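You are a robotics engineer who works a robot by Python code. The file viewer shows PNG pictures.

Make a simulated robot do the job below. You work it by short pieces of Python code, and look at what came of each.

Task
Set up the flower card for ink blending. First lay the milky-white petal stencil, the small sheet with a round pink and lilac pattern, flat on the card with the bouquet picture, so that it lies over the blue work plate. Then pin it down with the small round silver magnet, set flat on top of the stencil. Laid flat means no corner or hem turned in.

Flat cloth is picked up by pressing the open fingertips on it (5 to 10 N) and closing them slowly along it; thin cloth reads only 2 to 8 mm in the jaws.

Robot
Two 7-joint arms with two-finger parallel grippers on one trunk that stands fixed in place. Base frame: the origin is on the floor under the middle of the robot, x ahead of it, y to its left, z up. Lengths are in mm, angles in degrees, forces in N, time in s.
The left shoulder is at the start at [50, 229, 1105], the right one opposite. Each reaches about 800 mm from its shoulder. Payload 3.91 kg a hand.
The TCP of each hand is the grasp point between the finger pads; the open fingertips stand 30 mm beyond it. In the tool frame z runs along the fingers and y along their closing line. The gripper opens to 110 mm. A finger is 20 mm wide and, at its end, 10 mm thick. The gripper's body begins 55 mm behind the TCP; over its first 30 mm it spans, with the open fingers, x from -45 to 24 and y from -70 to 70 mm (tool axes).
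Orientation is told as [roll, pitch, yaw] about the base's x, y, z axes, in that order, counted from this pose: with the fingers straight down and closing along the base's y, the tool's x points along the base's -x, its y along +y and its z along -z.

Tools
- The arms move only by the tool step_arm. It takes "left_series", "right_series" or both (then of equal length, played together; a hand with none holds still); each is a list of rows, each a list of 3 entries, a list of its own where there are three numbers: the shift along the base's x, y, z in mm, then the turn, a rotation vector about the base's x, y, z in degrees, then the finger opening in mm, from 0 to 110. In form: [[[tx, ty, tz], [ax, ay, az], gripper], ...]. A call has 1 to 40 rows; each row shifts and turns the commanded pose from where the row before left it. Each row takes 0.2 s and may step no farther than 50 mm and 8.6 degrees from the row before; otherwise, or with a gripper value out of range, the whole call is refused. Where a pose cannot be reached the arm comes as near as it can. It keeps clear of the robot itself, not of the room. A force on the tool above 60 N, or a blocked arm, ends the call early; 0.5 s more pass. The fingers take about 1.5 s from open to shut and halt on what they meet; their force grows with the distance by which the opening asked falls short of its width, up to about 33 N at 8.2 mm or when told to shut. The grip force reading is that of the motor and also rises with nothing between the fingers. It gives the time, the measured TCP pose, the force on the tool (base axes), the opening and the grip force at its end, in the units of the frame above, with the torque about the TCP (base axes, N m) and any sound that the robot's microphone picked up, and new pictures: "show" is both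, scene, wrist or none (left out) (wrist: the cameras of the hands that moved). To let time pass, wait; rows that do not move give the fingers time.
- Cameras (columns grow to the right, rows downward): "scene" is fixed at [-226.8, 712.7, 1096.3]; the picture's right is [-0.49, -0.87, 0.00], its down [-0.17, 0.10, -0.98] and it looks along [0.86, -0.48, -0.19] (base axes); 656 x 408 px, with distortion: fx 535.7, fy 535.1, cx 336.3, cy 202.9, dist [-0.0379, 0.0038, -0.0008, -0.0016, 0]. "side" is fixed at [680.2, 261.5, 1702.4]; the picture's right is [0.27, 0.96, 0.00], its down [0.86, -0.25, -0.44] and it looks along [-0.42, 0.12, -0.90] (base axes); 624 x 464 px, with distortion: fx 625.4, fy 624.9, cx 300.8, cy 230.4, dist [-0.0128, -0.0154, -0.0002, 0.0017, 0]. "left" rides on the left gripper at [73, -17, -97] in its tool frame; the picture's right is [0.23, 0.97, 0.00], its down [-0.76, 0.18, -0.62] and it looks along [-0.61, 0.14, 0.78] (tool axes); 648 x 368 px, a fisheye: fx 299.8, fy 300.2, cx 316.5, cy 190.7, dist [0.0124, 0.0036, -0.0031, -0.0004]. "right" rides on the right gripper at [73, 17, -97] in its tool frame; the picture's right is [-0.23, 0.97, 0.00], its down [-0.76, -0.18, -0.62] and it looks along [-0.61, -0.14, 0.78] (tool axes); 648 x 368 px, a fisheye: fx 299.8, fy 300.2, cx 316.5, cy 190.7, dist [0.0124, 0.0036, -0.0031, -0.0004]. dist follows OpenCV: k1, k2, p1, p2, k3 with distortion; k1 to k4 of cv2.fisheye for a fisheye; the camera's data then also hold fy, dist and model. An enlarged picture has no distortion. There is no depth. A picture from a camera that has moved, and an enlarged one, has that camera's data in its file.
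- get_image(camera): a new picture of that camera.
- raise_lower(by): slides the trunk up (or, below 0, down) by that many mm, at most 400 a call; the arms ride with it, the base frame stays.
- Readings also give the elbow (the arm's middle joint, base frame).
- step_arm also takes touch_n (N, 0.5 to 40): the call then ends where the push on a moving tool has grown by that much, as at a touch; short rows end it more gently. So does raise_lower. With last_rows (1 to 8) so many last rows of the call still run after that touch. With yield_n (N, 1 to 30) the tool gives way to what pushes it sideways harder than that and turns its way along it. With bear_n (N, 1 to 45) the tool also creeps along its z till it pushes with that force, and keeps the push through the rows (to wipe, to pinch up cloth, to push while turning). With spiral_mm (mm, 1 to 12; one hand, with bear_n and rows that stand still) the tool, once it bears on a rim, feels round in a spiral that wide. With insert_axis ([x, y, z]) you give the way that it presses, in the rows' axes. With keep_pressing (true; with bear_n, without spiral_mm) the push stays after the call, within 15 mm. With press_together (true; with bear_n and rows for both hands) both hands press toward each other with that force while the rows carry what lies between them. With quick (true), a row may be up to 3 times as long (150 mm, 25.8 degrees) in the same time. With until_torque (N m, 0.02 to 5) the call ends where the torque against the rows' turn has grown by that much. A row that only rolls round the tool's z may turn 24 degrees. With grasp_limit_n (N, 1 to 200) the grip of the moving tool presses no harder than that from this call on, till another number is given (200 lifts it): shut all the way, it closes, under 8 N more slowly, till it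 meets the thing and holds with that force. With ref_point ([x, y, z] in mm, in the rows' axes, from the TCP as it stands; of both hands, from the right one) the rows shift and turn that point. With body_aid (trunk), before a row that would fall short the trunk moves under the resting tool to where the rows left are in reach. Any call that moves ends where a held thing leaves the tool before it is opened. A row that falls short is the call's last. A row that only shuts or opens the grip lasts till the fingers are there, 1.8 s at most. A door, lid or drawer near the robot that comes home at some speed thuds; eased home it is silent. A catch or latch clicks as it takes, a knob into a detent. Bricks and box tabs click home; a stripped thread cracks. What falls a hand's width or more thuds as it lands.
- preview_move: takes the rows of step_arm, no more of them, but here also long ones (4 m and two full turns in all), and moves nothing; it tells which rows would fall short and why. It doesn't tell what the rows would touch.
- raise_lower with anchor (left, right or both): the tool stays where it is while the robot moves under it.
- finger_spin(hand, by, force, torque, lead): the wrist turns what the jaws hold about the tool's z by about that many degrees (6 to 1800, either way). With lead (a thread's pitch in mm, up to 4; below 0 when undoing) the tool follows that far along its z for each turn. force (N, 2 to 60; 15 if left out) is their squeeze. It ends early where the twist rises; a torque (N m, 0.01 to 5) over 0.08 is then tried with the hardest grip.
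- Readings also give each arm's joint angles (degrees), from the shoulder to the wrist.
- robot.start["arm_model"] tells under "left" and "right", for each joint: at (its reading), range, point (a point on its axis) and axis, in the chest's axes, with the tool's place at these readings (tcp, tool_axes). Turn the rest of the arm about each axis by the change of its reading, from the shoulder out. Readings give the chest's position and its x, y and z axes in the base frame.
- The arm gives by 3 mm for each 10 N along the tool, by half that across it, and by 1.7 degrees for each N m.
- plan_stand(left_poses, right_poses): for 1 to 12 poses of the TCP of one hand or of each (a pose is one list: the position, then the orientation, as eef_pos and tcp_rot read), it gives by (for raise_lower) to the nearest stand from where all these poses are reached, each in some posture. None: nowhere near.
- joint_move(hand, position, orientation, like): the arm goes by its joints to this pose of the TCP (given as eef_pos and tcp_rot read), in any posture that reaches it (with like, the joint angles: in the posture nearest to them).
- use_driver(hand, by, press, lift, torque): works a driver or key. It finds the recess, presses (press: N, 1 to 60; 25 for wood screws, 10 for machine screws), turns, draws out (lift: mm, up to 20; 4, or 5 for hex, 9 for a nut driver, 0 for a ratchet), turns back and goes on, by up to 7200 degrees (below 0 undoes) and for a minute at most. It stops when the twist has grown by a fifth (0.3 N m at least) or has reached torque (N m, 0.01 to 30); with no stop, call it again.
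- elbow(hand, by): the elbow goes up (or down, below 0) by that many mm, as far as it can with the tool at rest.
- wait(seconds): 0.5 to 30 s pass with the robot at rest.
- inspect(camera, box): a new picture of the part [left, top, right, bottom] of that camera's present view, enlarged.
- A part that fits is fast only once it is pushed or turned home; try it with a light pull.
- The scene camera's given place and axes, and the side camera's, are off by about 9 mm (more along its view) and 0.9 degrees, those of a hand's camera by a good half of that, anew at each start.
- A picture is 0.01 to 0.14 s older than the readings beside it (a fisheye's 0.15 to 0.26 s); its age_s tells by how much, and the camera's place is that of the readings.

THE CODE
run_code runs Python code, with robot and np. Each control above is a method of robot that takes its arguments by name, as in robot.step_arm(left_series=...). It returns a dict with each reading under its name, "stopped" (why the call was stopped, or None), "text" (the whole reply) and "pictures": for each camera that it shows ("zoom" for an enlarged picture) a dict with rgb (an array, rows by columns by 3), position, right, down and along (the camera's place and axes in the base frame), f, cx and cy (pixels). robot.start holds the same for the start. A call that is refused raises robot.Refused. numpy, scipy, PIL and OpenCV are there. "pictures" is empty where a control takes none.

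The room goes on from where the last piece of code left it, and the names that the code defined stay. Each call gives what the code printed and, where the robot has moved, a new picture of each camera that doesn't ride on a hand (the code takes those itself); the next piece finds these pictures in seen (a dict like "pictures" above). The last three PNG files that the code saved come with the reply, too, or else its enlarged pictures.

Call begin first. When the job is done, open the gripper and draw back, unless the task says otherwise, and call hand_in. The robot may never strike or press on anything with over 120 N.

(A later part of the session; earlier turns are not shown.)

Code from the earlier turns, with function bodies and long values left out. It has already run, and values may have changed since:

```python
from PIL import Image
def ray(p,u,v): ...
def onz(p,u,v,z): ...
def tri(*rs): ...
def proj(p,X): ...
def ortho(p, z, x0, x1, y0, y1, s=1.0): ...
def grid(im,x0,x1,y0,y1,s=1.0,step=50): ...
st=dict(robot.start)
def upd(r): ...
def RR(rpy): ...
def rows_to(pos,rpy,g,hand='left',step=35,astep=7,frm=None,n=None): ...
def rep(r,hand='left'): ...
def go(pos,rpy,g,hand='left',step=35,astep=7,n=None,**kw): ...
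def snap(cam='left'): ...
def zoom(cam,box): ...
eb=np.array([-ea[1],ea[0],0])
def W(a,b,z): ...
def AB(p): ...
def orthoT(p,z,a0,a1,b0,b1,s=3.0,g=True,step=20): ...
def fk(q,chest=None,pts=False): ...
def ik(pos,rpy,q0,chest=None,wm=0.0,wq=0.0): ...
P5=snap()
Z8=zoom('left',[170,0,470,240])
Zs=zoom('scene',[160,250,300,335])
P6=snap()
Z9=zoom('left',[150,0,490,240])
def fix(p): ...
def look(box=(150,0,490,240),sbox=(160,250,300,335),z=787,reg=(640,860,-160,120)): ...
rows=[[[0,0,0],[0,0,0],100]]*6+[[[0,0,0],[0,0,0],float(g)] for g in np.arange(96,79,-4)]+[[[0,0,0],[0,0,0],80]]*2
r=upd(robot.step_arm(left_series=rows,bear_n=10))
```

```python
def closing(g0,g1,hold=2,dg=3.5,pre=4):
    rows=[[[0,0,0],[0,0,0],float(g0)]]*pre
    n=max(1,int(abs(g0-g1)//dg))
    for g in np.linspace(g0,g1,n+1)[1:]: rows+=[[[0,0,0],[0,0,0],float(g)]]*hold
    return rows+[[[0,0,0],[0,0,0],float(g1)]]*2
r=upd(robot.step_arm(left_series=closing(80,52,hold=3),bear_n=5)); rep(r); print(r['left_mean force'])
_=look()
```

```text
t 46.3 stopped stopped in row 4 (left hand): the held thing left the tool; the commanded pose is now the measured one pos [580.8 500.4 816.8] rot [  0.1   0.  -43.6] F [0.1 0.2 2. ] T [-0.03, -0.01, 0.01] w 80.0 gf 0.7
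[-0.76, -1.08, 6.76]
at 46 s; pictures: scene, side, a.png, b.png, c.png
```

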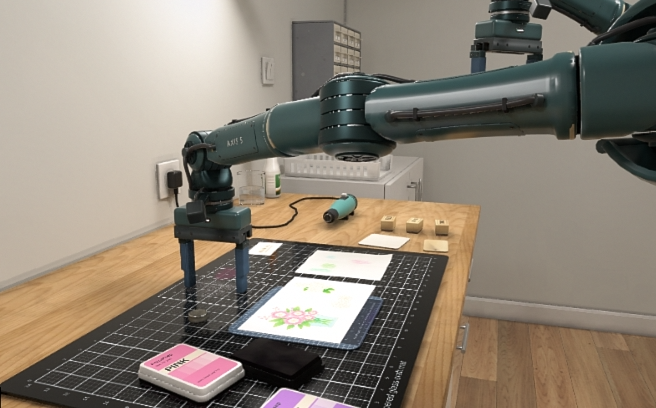

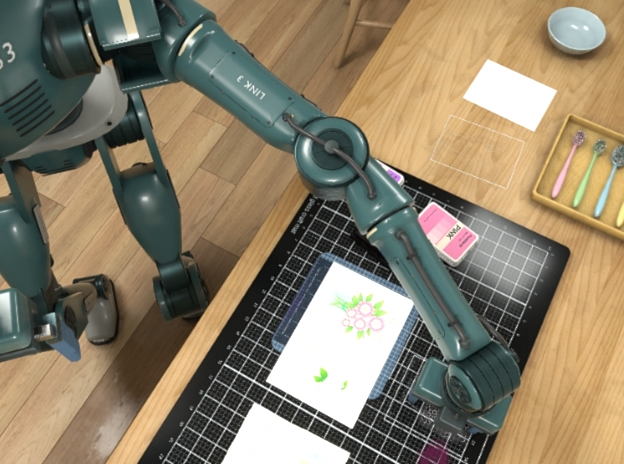

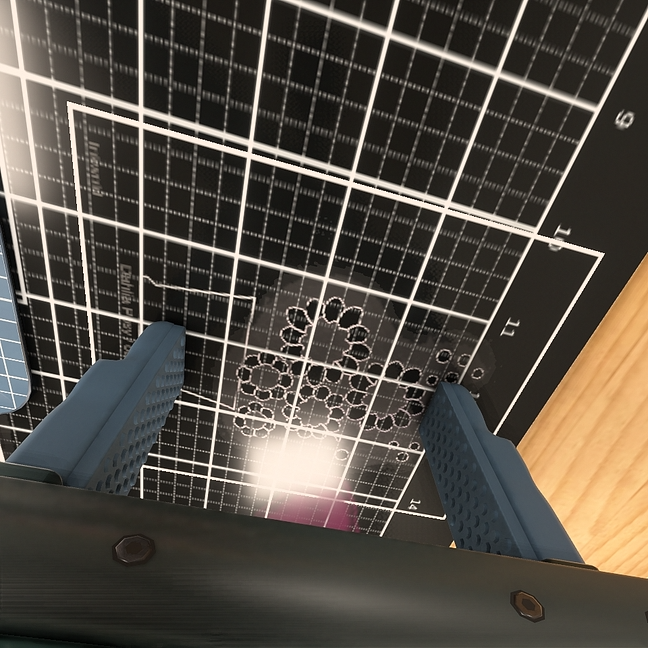

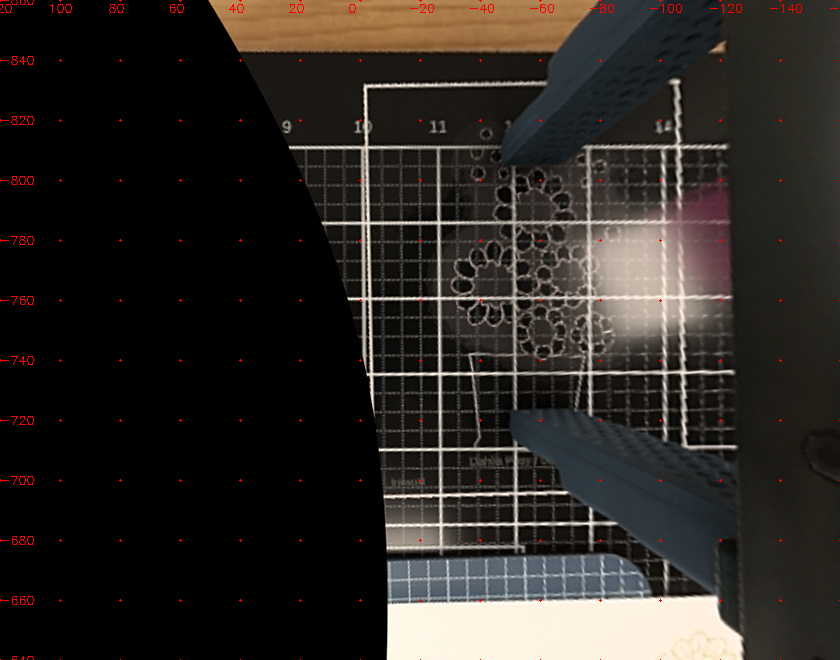

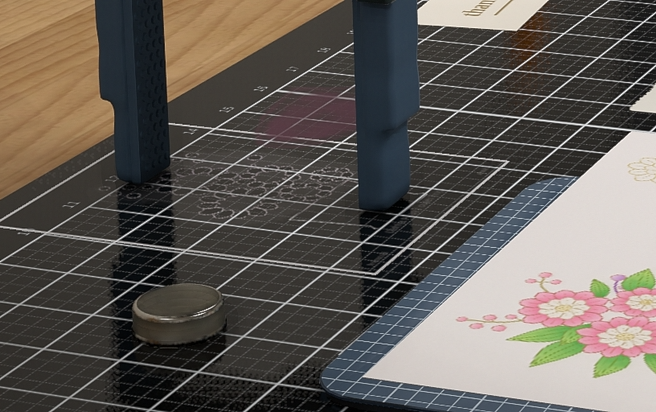

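```python
r=upd(robot.step_arm(left_series=closing(80,52,hold=3),bear_n=5)); rep(r); print(r['left_mean force'])
_=look()
```

```text
t 54.2 stopped None pos [579.3 499.9 817.9] rot [  0.1  -0.1 -43.4] F [-0.3  1.1  4.8] T [-0.02, 0.01, 0.0] w 51.7 gf 1.6
[0.0, -0.22, 4.95]
at 54 s; pictures: scene, side, a.png, b.png, c.png
```

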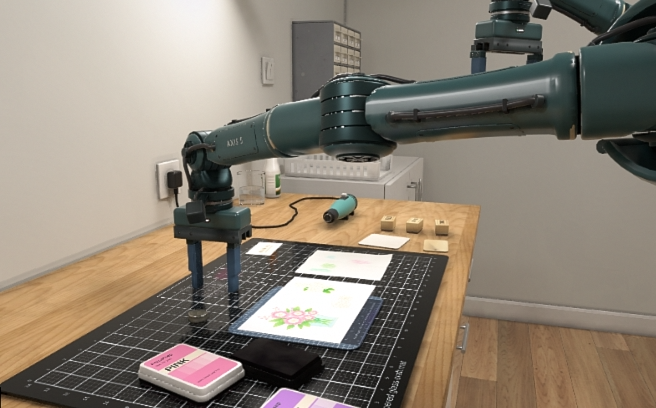

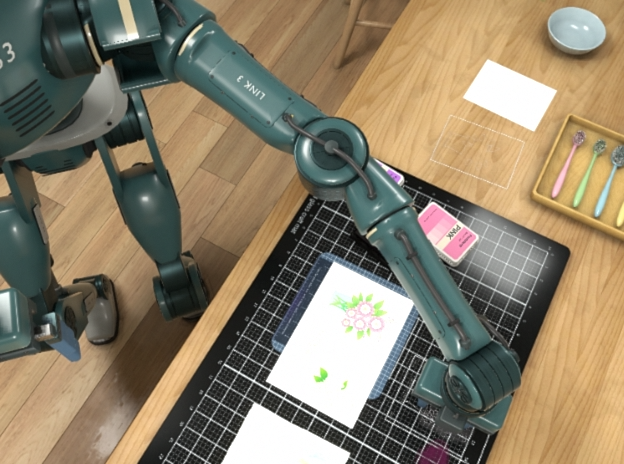

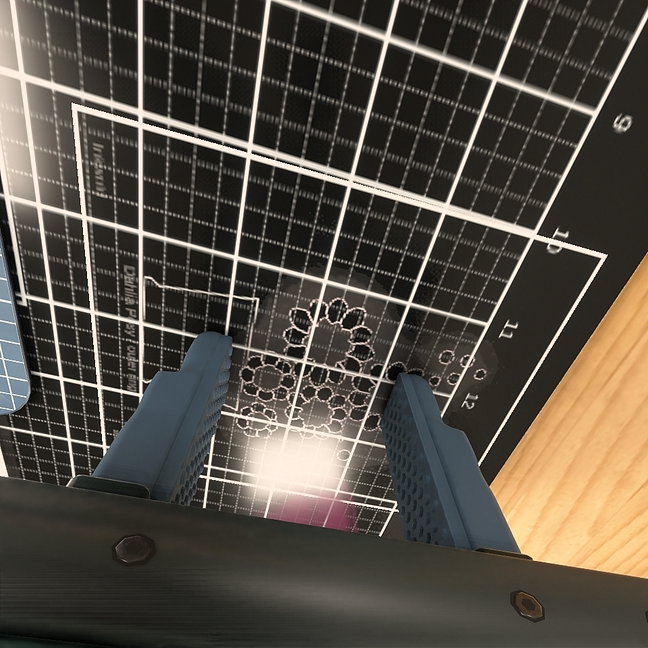

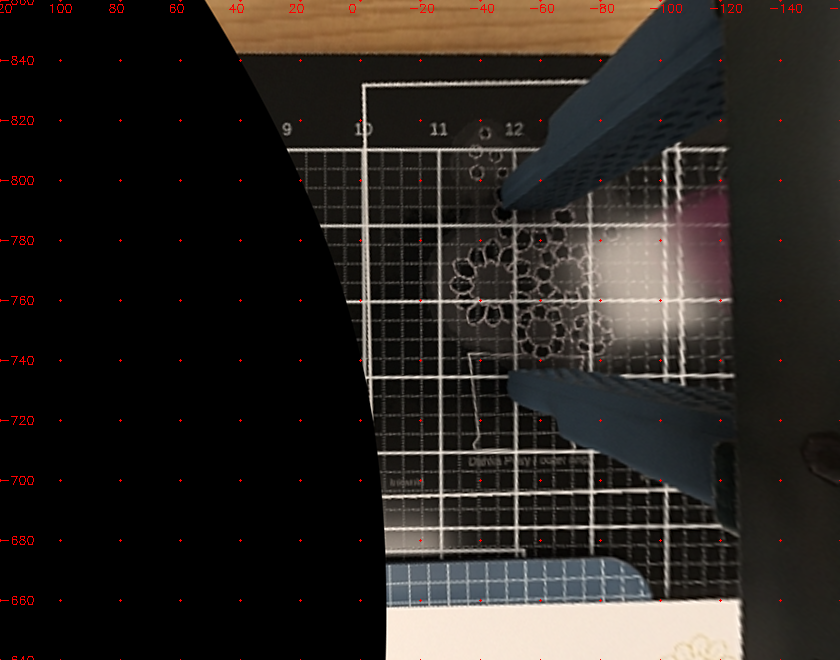

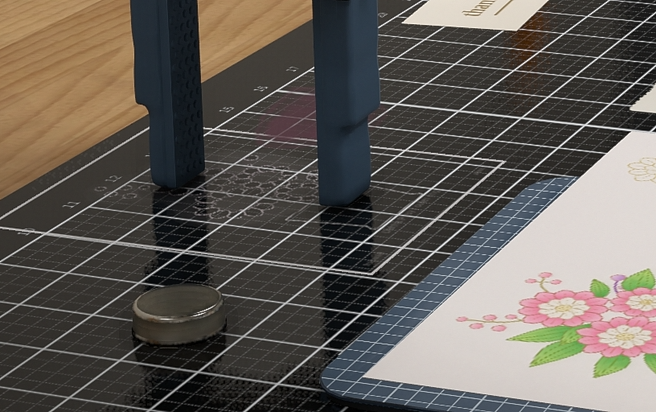

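```python
d=eb*1.0
rows=[[list(map(float,d)),[0,0,0],52]]*10+[[[0,0,0],[0,0,0],52]]*1
r=upd(robot.step_arm(left_series=rows,bear_n=5)); rep(r); print(AB(r['left_eef_pos']),AB(r['left_force']))
_=look()
```

```text
t 56.7 stopped None pos [574.2 507.3 816.9] rot [  0.1  -0.1 -43.4] F [ 0.3 -0.7  3.1] T [-0.01, 0.01, 0.05] w 51.5 gf 0.3
[764.7 -47.3 816.9] [-0.3 -0.7  3.1]
at 57 s; pictures: scene, side, a.png, b.png, c.png
```

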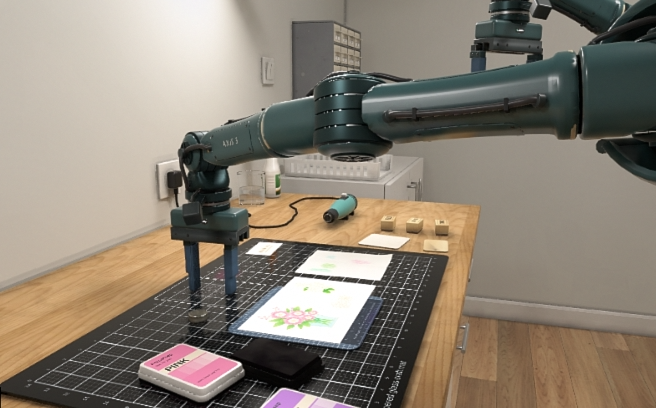

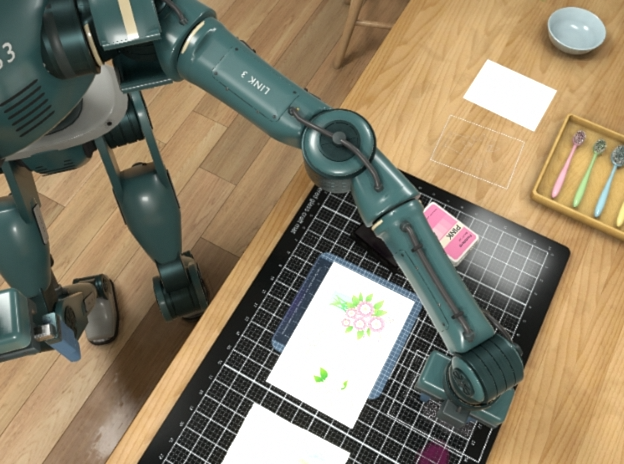

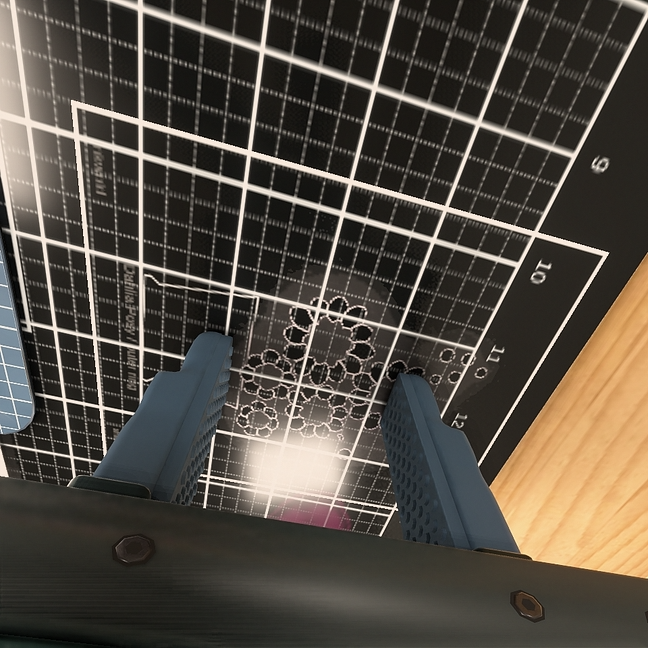

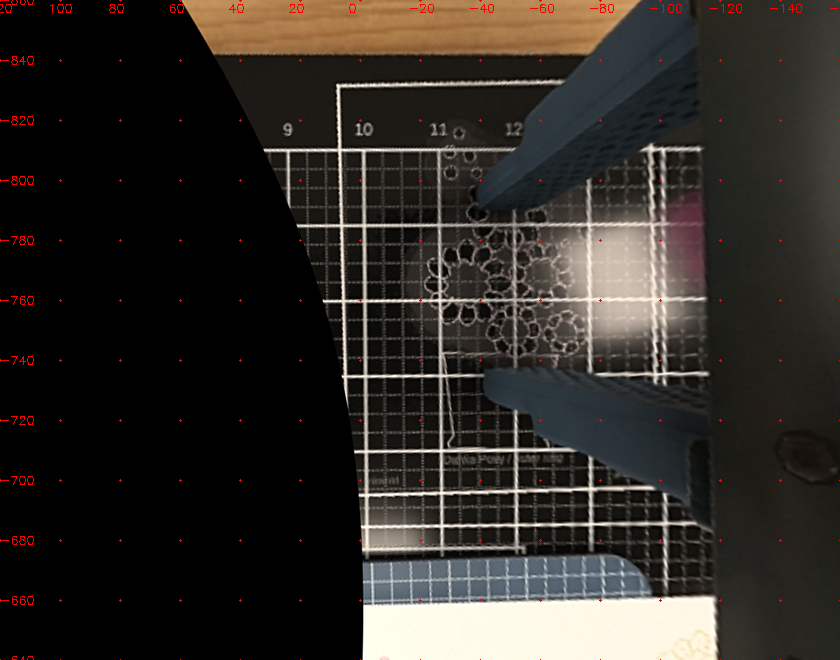

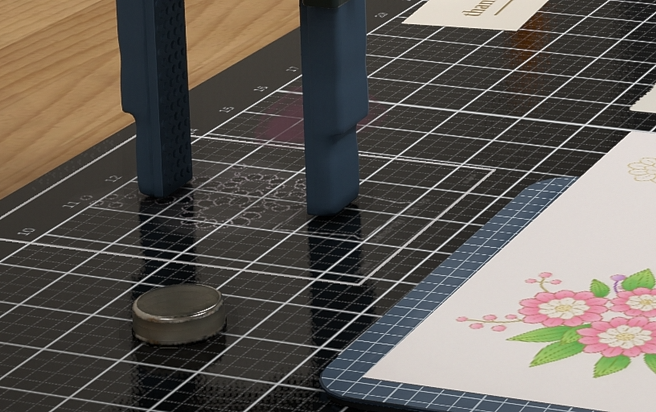

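```python
r=upd(robot.step_arm(left_series=[[[0,0,3],[0,0,0],52]]*3+[[[0,0,15],[0,0,0],52]]*2)); rep(r)
go(W(764,-46.5,856),[0,0,46.0],110)
go(W(764,-46.5,828),[0,0,46.0],110,step=10)
r=upd(robot.wait(seconds=0.6)); rep(r); print(AB(r['left_eef_pos']))
_=look(box=(130,0,510,260))
```

```text
t 58.1 stopped None pos [573.6 508.9 854.8] rot [  0.1  -0.1 -43.4] F [ 0.8  0.  -0.1] T [0.01, 0.01, 0.01] w 51.6 gf 0.1
t 61.3 stopped None pos [574.2 507.7 855.7] rot [-0.1  0.3 45.8] F [-1.  -0.4 -0.4] T [0.01, -0.01, 0.01] w 109.3 gf 0.1
t 62.3 stopped None pos [572.1 506.8 828. ] rot [ 0.  -0.1 45.7] F [-1.3 -0.4  0.4] T [-0.02, 0.01, 0.0] w 109.3 gf 0.0
t 62.9 stopped None pos [572.1 506.9 828.1] rot [ 0.  -0.1 45.8] F [-0.1 -0.6  1. ] T [0.02, -0.02, -0.01] w 109.3 gf 0.0
[763.  -46.1 828.1]
at 63 s; pictures: scene, side, a.png, b.png, c.png
```

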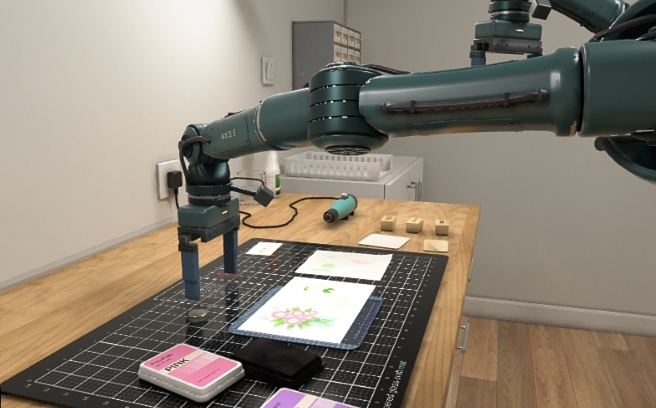

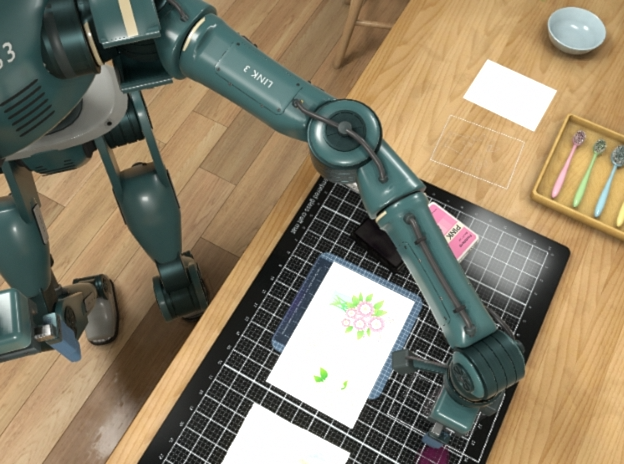

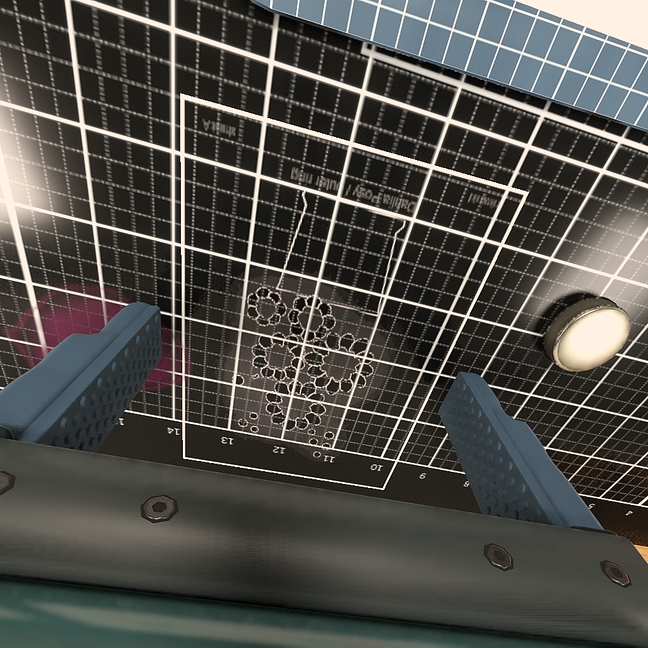

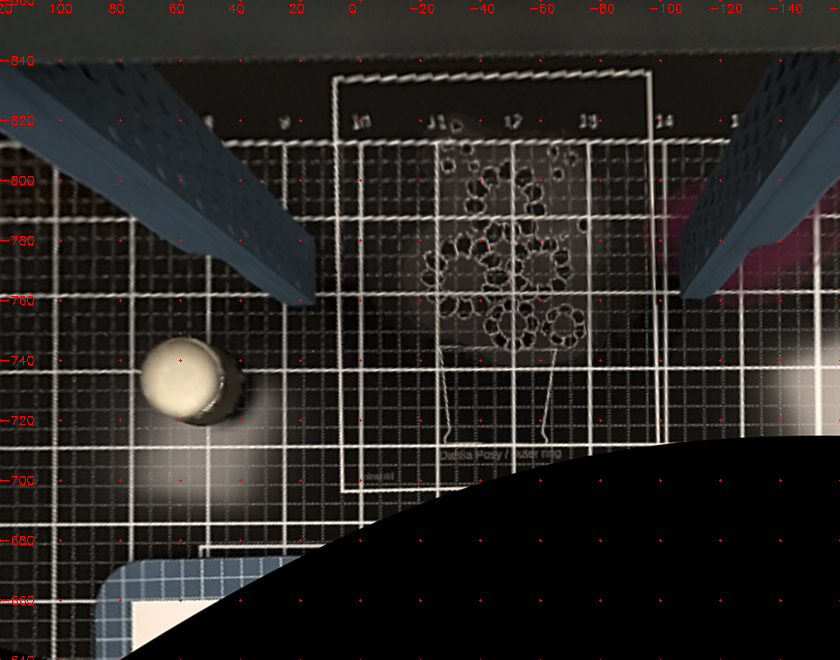

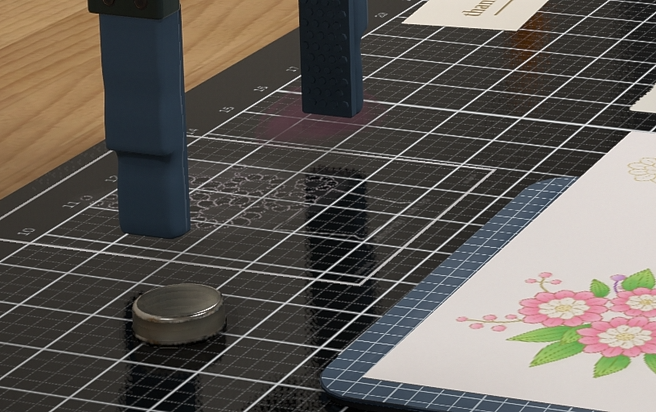

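```python
d=eb*0.8
r=upd(robot.step_arm(left_series=[[[float(d[0]),float(d[1]),-4],[0,0,0],110]]+[[[0,0,-1],[0,0,0],110]]*14,touch_n=4)); rep(r); print(AB(r['left_eef_pos']))
r=upd(robot.step_arm(left_series=[[[0,0,0],[0,0,0],110]]*6,bear_n=7)); rep(r); print(AB(r['left_eef_pos']))
_=look(box=(130,0,510,260))
```

```text
t 65.8 stopped stopped in row 12 (left hand): the force on the tool changed by as much as was asked; the commanded pose now lies on the row's line, as far along as the tool got pos [571.7 506.8 816.6] rot [ 0.  -0.1 45.7] F [-0.2  0.9  1. ] T [0.0, -0.03, -0.01] w 109.3 gf 0.0
[762.6 -45.9 816.6]
t 67.1 stopped None pos [571.7 506.9 816.6] rot [ 0.  -0.1 45.8] F [-0.4 -0.6  6.4] T [-0.06, 0.1, -0.02] w 109.3 gf 0.0
[762.7 -45.8 816.6]
at 67 s; pictures: scene, side, a.png, b.png, c.png
```

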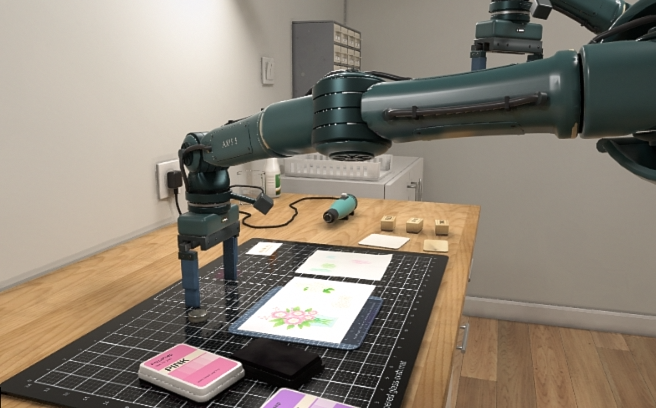

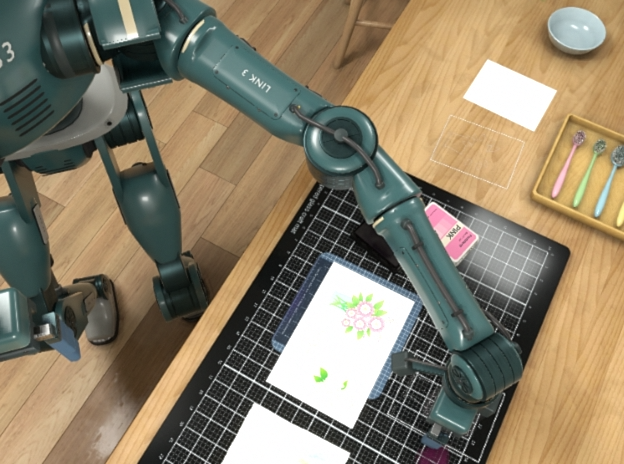

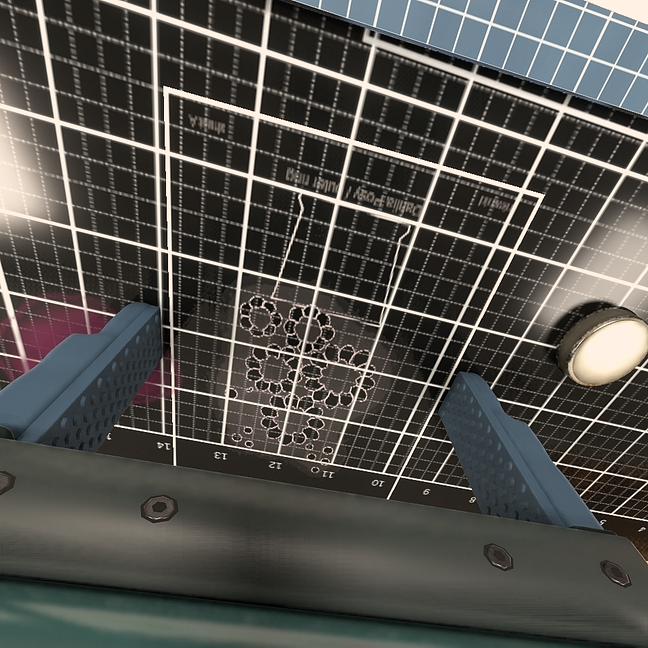

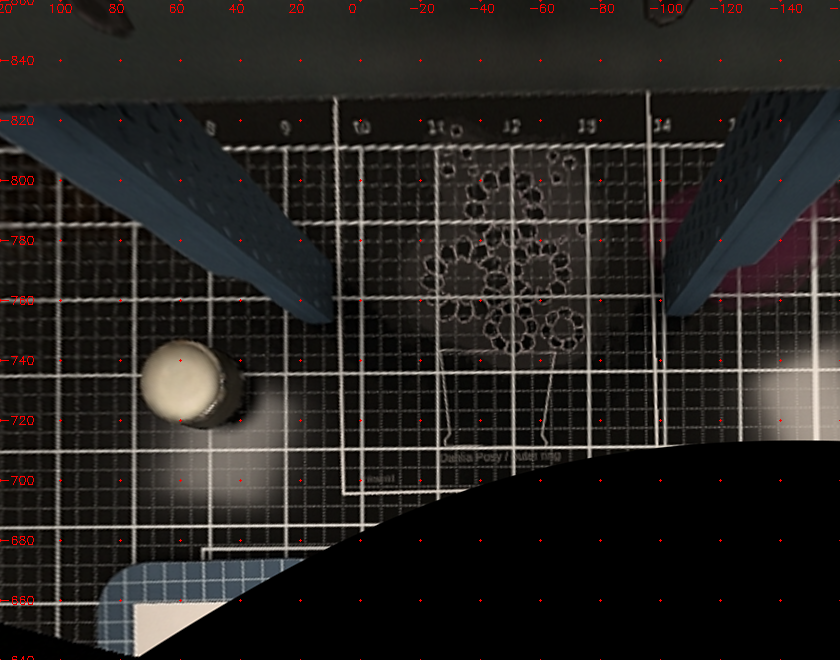

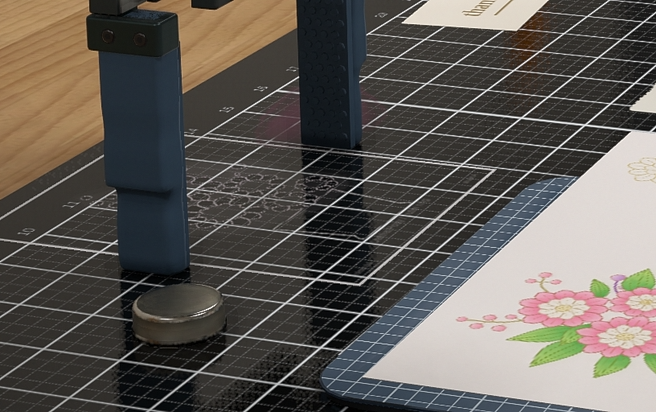

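```python
r=upd(robot.step_arm(left_series=closing(110,88,hold=2,pre=2),bear_n=7)); rep(r); print(AB(r['left_eef_pos']))
_=look(box=(130,0,510,260))
```

```text
t 75.9 stopped None pos [571.9 506.9 816.6] rot [ 0.  -0.2 46.3] F [-0.6  0.1  6.5] T [-0.01, 0.11, -0.05] w 88.3 gf 0.8
[762.8 -46.  816.6]
at 76 s; pictures: scene, side, a.png, b.png, c.png
```

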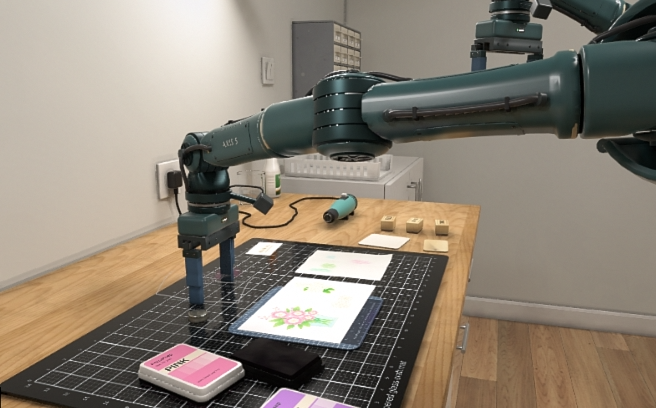

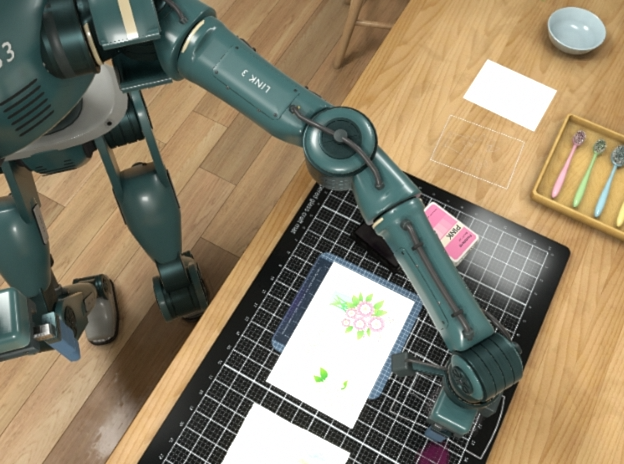

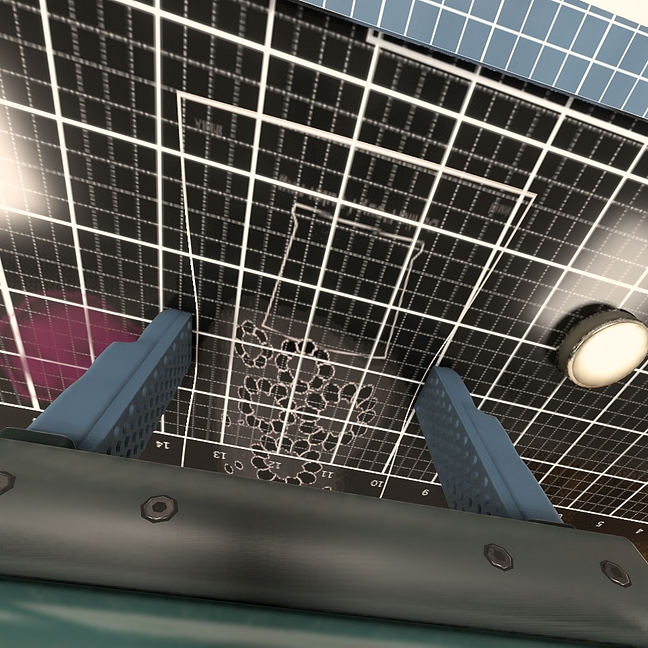

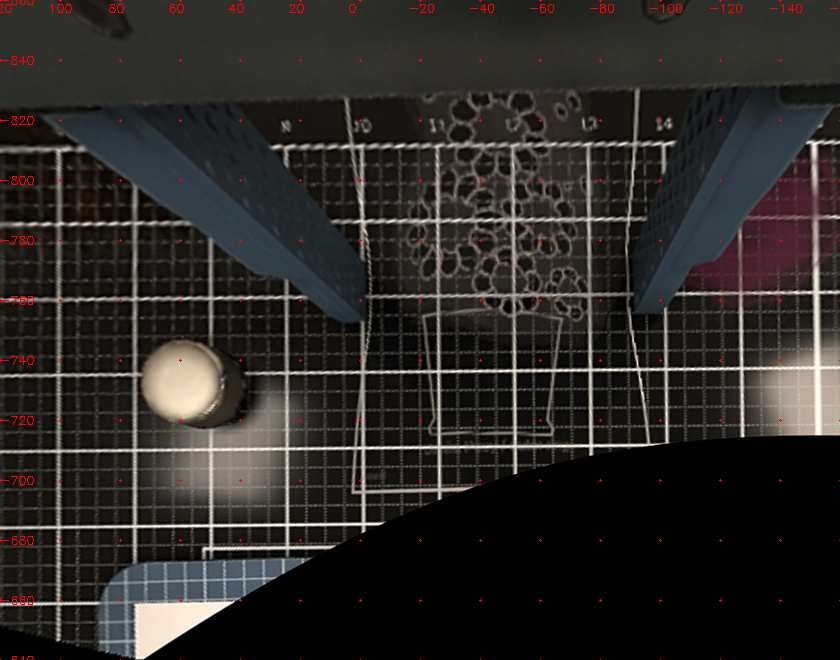

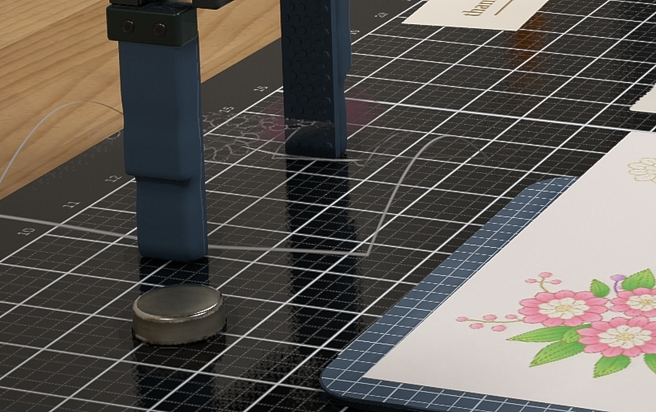

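```python
r=upd(robot.step_arm(left_series=closing(88,60,hold=1,pre=1),bear_n=6)); rep(r); print(AB(r['left_eef_pos']))
_=look(box=(130,0,510,260),sbox=(140,235,300,335))
```

```text
t 79.9 stopped None pos [571.4 506.3 816.6] rot [-0.1 -0.1 45.9] F [0.6 0.4 6.4] T [0.0, 0.04, 0.02] w 59.7 gf 1.1
[762.  -46.  816.6]
at 80 s; pictures: scene, side, a.png, b.png, c.png
```

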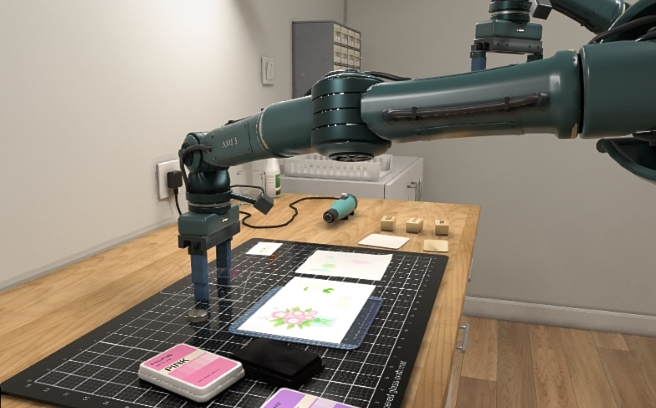

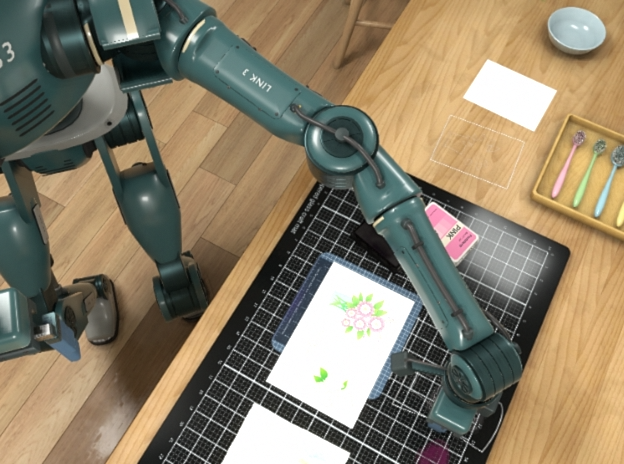

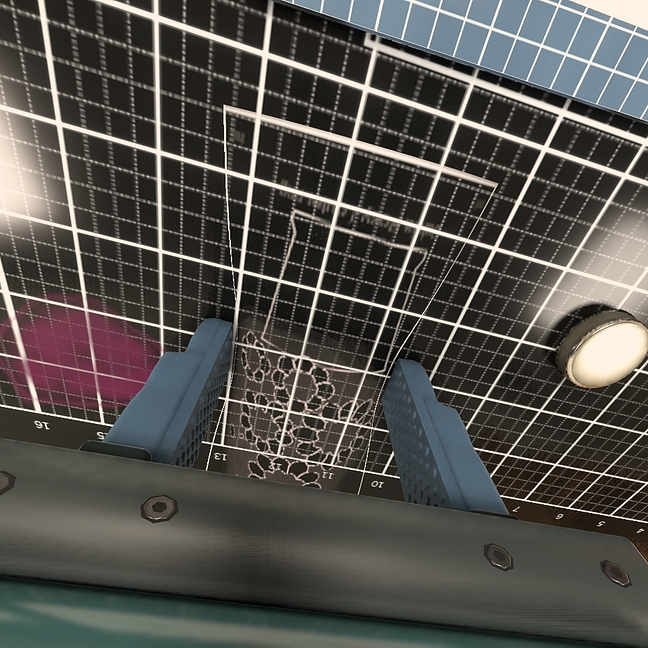

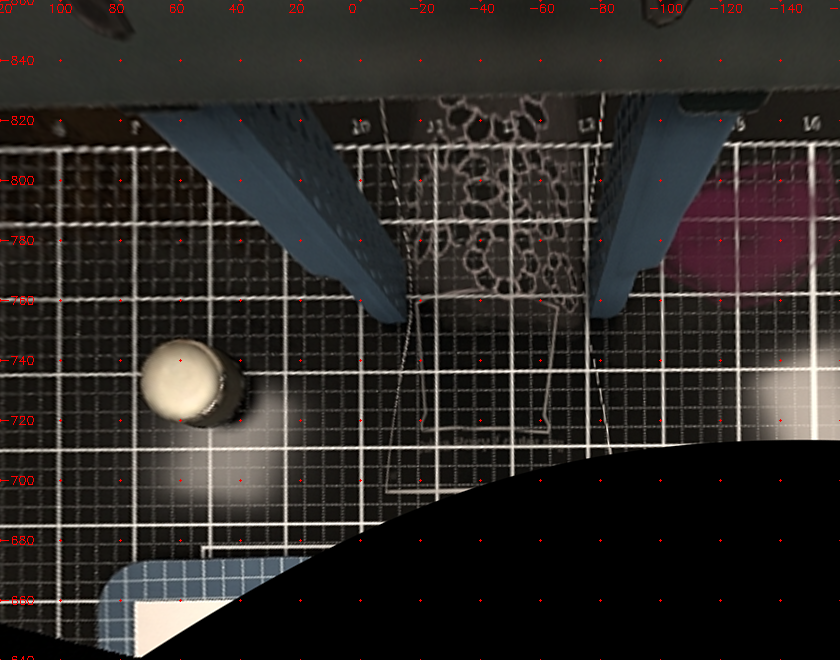

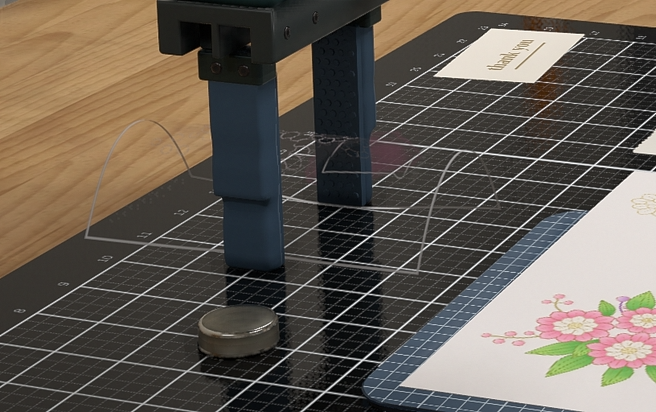

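```python
r=upd(robot.step_arm(left_series=closing(60,36,hold=1,pre=1),bear_n=5)); rep(r); print(AB(r['left_eef_pos']))
r=upd(robot.step_arm(left_series=[[[0,0,1],[0,0,0],36]]*8)); rep(r); print(AB(r['left_eef_pos']))
_=look(box=(130,0,510,260),sbox=(140,235,300,335))
```

```text
t 83.1 stopped None pos [571.3 506.3 816.6] rot [-0.1  0.  45.9] F [-1.9 -1.   5.1] T [-0.04, 0.03, 0.05] w 36.3 gf 1.8
[762.  -46.  816.6]
t 85.1 stopped None pos [572.5 506.1 822.5] rot [-0.1 -0.1 45.9] F [-0.8 -1.4 -0.3] T [0.02, 0.0, 0.0] w 36.3 gf 1.5
[762.7 -47.  822.5]
at 85 s; pictures: scene, side, a.png, b.png, c.png
```

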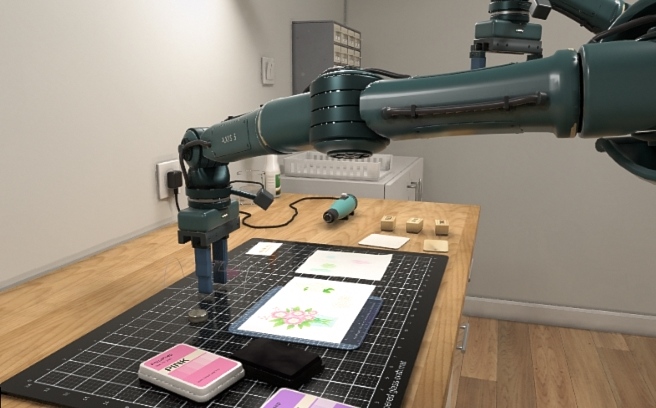

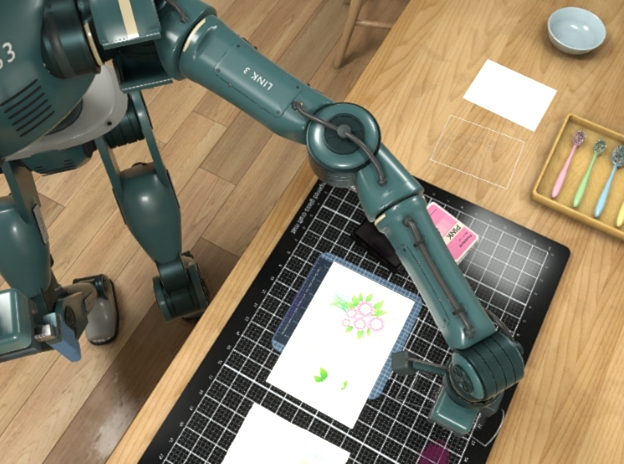

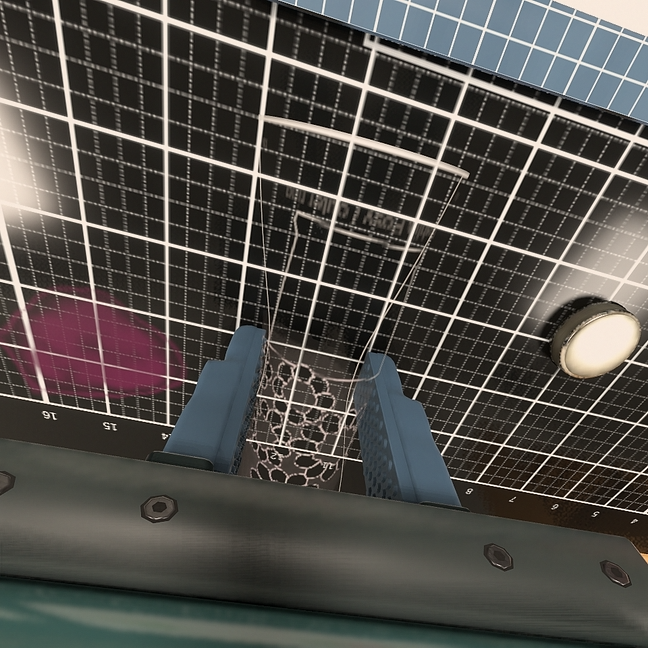

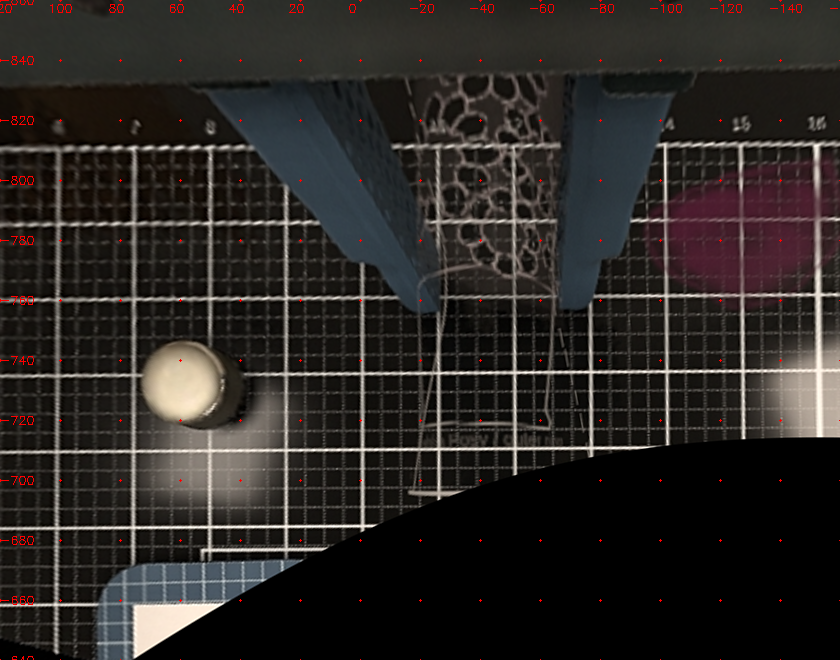

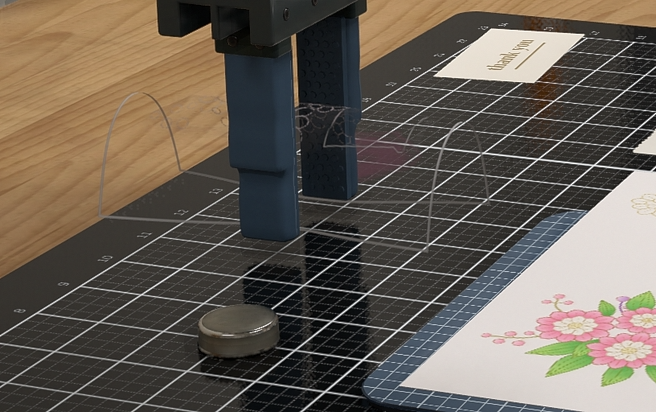

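```python
go(W(762.7,-47,842),[0,0,46.0],36,step=5)
go(W(595,13,842),[0,0,46.2],36,step=10)
go(W(595,13,830),[0,0,46.2],36,step=4)
r=upd(robot.wait(seconds=0.5)); rep(r); print(AB(r['left_eef_pos']),st['left_joint angles'])
_=look(box=(130,0,510,260),sbox=(200,250,400,375),z=790,reg=(480,700,-140,140))
```

```text
t 86.3 stopped None pos [571.5 507.6 843. ] rot [-0.1 -0.1 45.9] F [-0.1  0.2 -0.1] T [0.0, -0.02, 0.0] w 36.3 gf 1.4
t 90.2 stopped None pos [410.7 428.4 839.8] rot [ 0.1 -0.1 46.4] F [-0.5 -0.5 -0.3] T [-0.02, 0.01, 0.0] w 36.3 gf 1.4
t 91.1 stopped None pos [410.8 430.8 829.9] rot [ 0.1  0.  46.4] F [-0.7 -0.7  0.4] T [0.01, -0.01, 0.02] w 36.3 gf 1.4
t 91.6 stopped None pos [410.8 430.7 830.2] rot [ 0.1  0.  46.4] F [ 0.5  0.  -0.5] T [0.03, 0.01, -0.03] w 36.3 gf 1.9
[595.   14.1 830.2] [88.1, 77.2, -103.1, 100.0, 86.8, -75.3, 69.8]
at 92 s; pictures: scene, side, a.png, b.png, c.png
```

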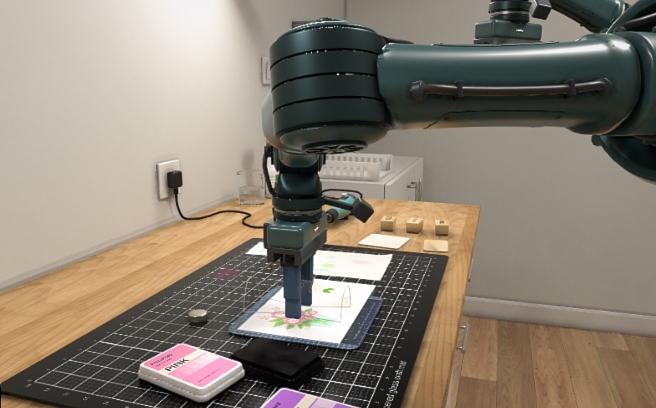

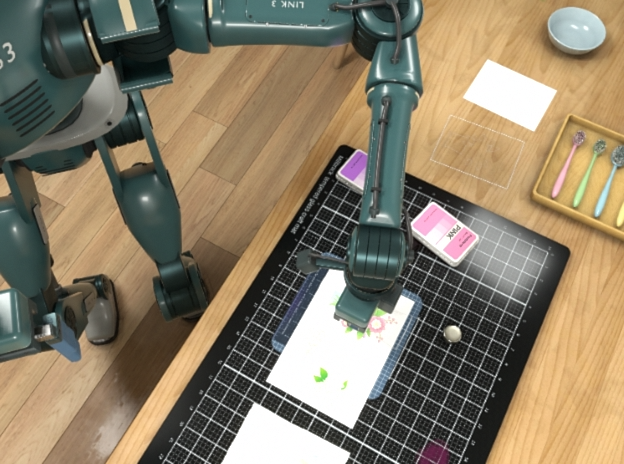

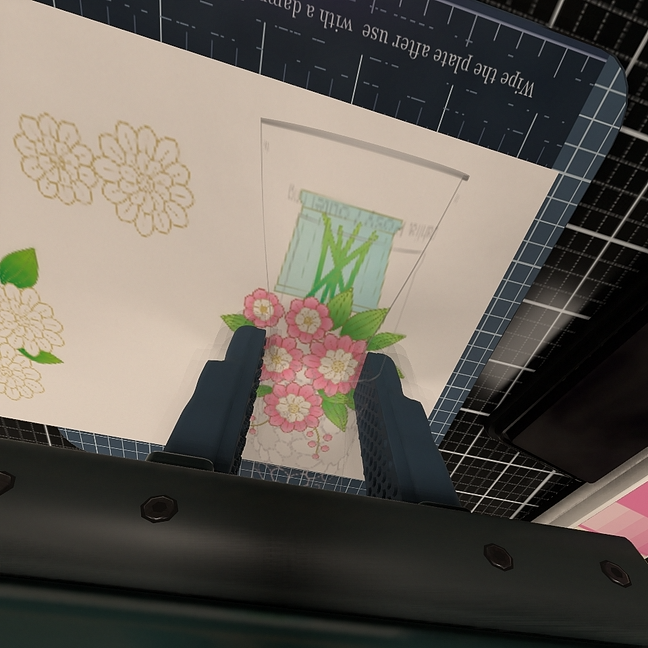

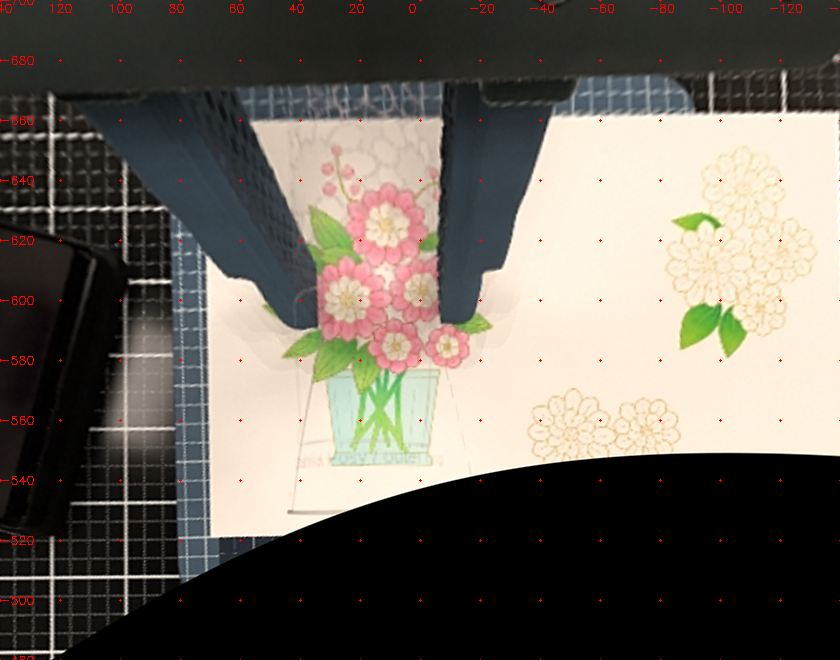

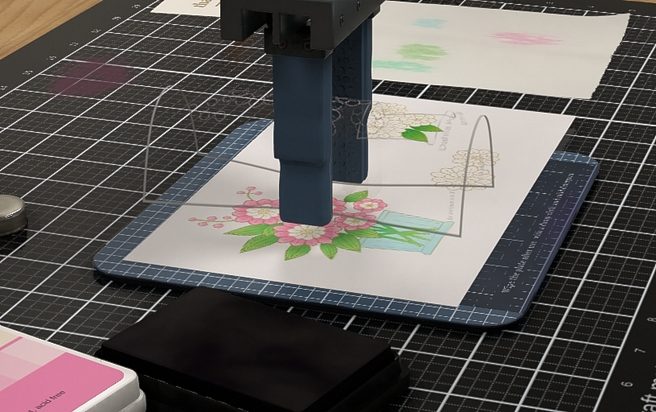

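```python
d=-eb*1.0
r=upd(robot.step_arm(left_series=[[[float(d[0]),float(d[1]),-3],[0,0,0],36]]+[[[0,0,-1],[0,0,0],36]]*12,touch_n=2.5)); rep(r); print(AB(r['left_eef_pos']))
r=upd(robot.wait(seconds=0.6)); rep(r); print(AB(r['left_eef_pos']),r['left_mean force'])
_=look(box=(130,0,510,260),sbox=(200,250,400,375),z=790,reg=(480,700,-140,140))
```

```text
t 94.5 stopped stopped in row 12 (left hand): the force on the tool changed by as much as was asked; the commanded pose now lies on the row's line, as far along as the tool got pos [413.9 430.  822. ] rot [ 0.2 -0.1 46.4] F [-1.6  0.4  2.6] T [0.04, 0.08, -0.01] w 36.3 gf 1.4
[596.7  11.4 822. ]
t 95.1 stopped None pos [413.8 430.  822.1] rot [ 0.2 -0.1 46.4] F [ 0.3 -0.2  2.1] T [0.01, 0.07, -0.01] w 36.3 gf 1.5
[596.7  11.5 822.1] [0.41, -0.18, 2.46]
at 95 s; pictures: scene, side, a.png, b.png, c.png
```

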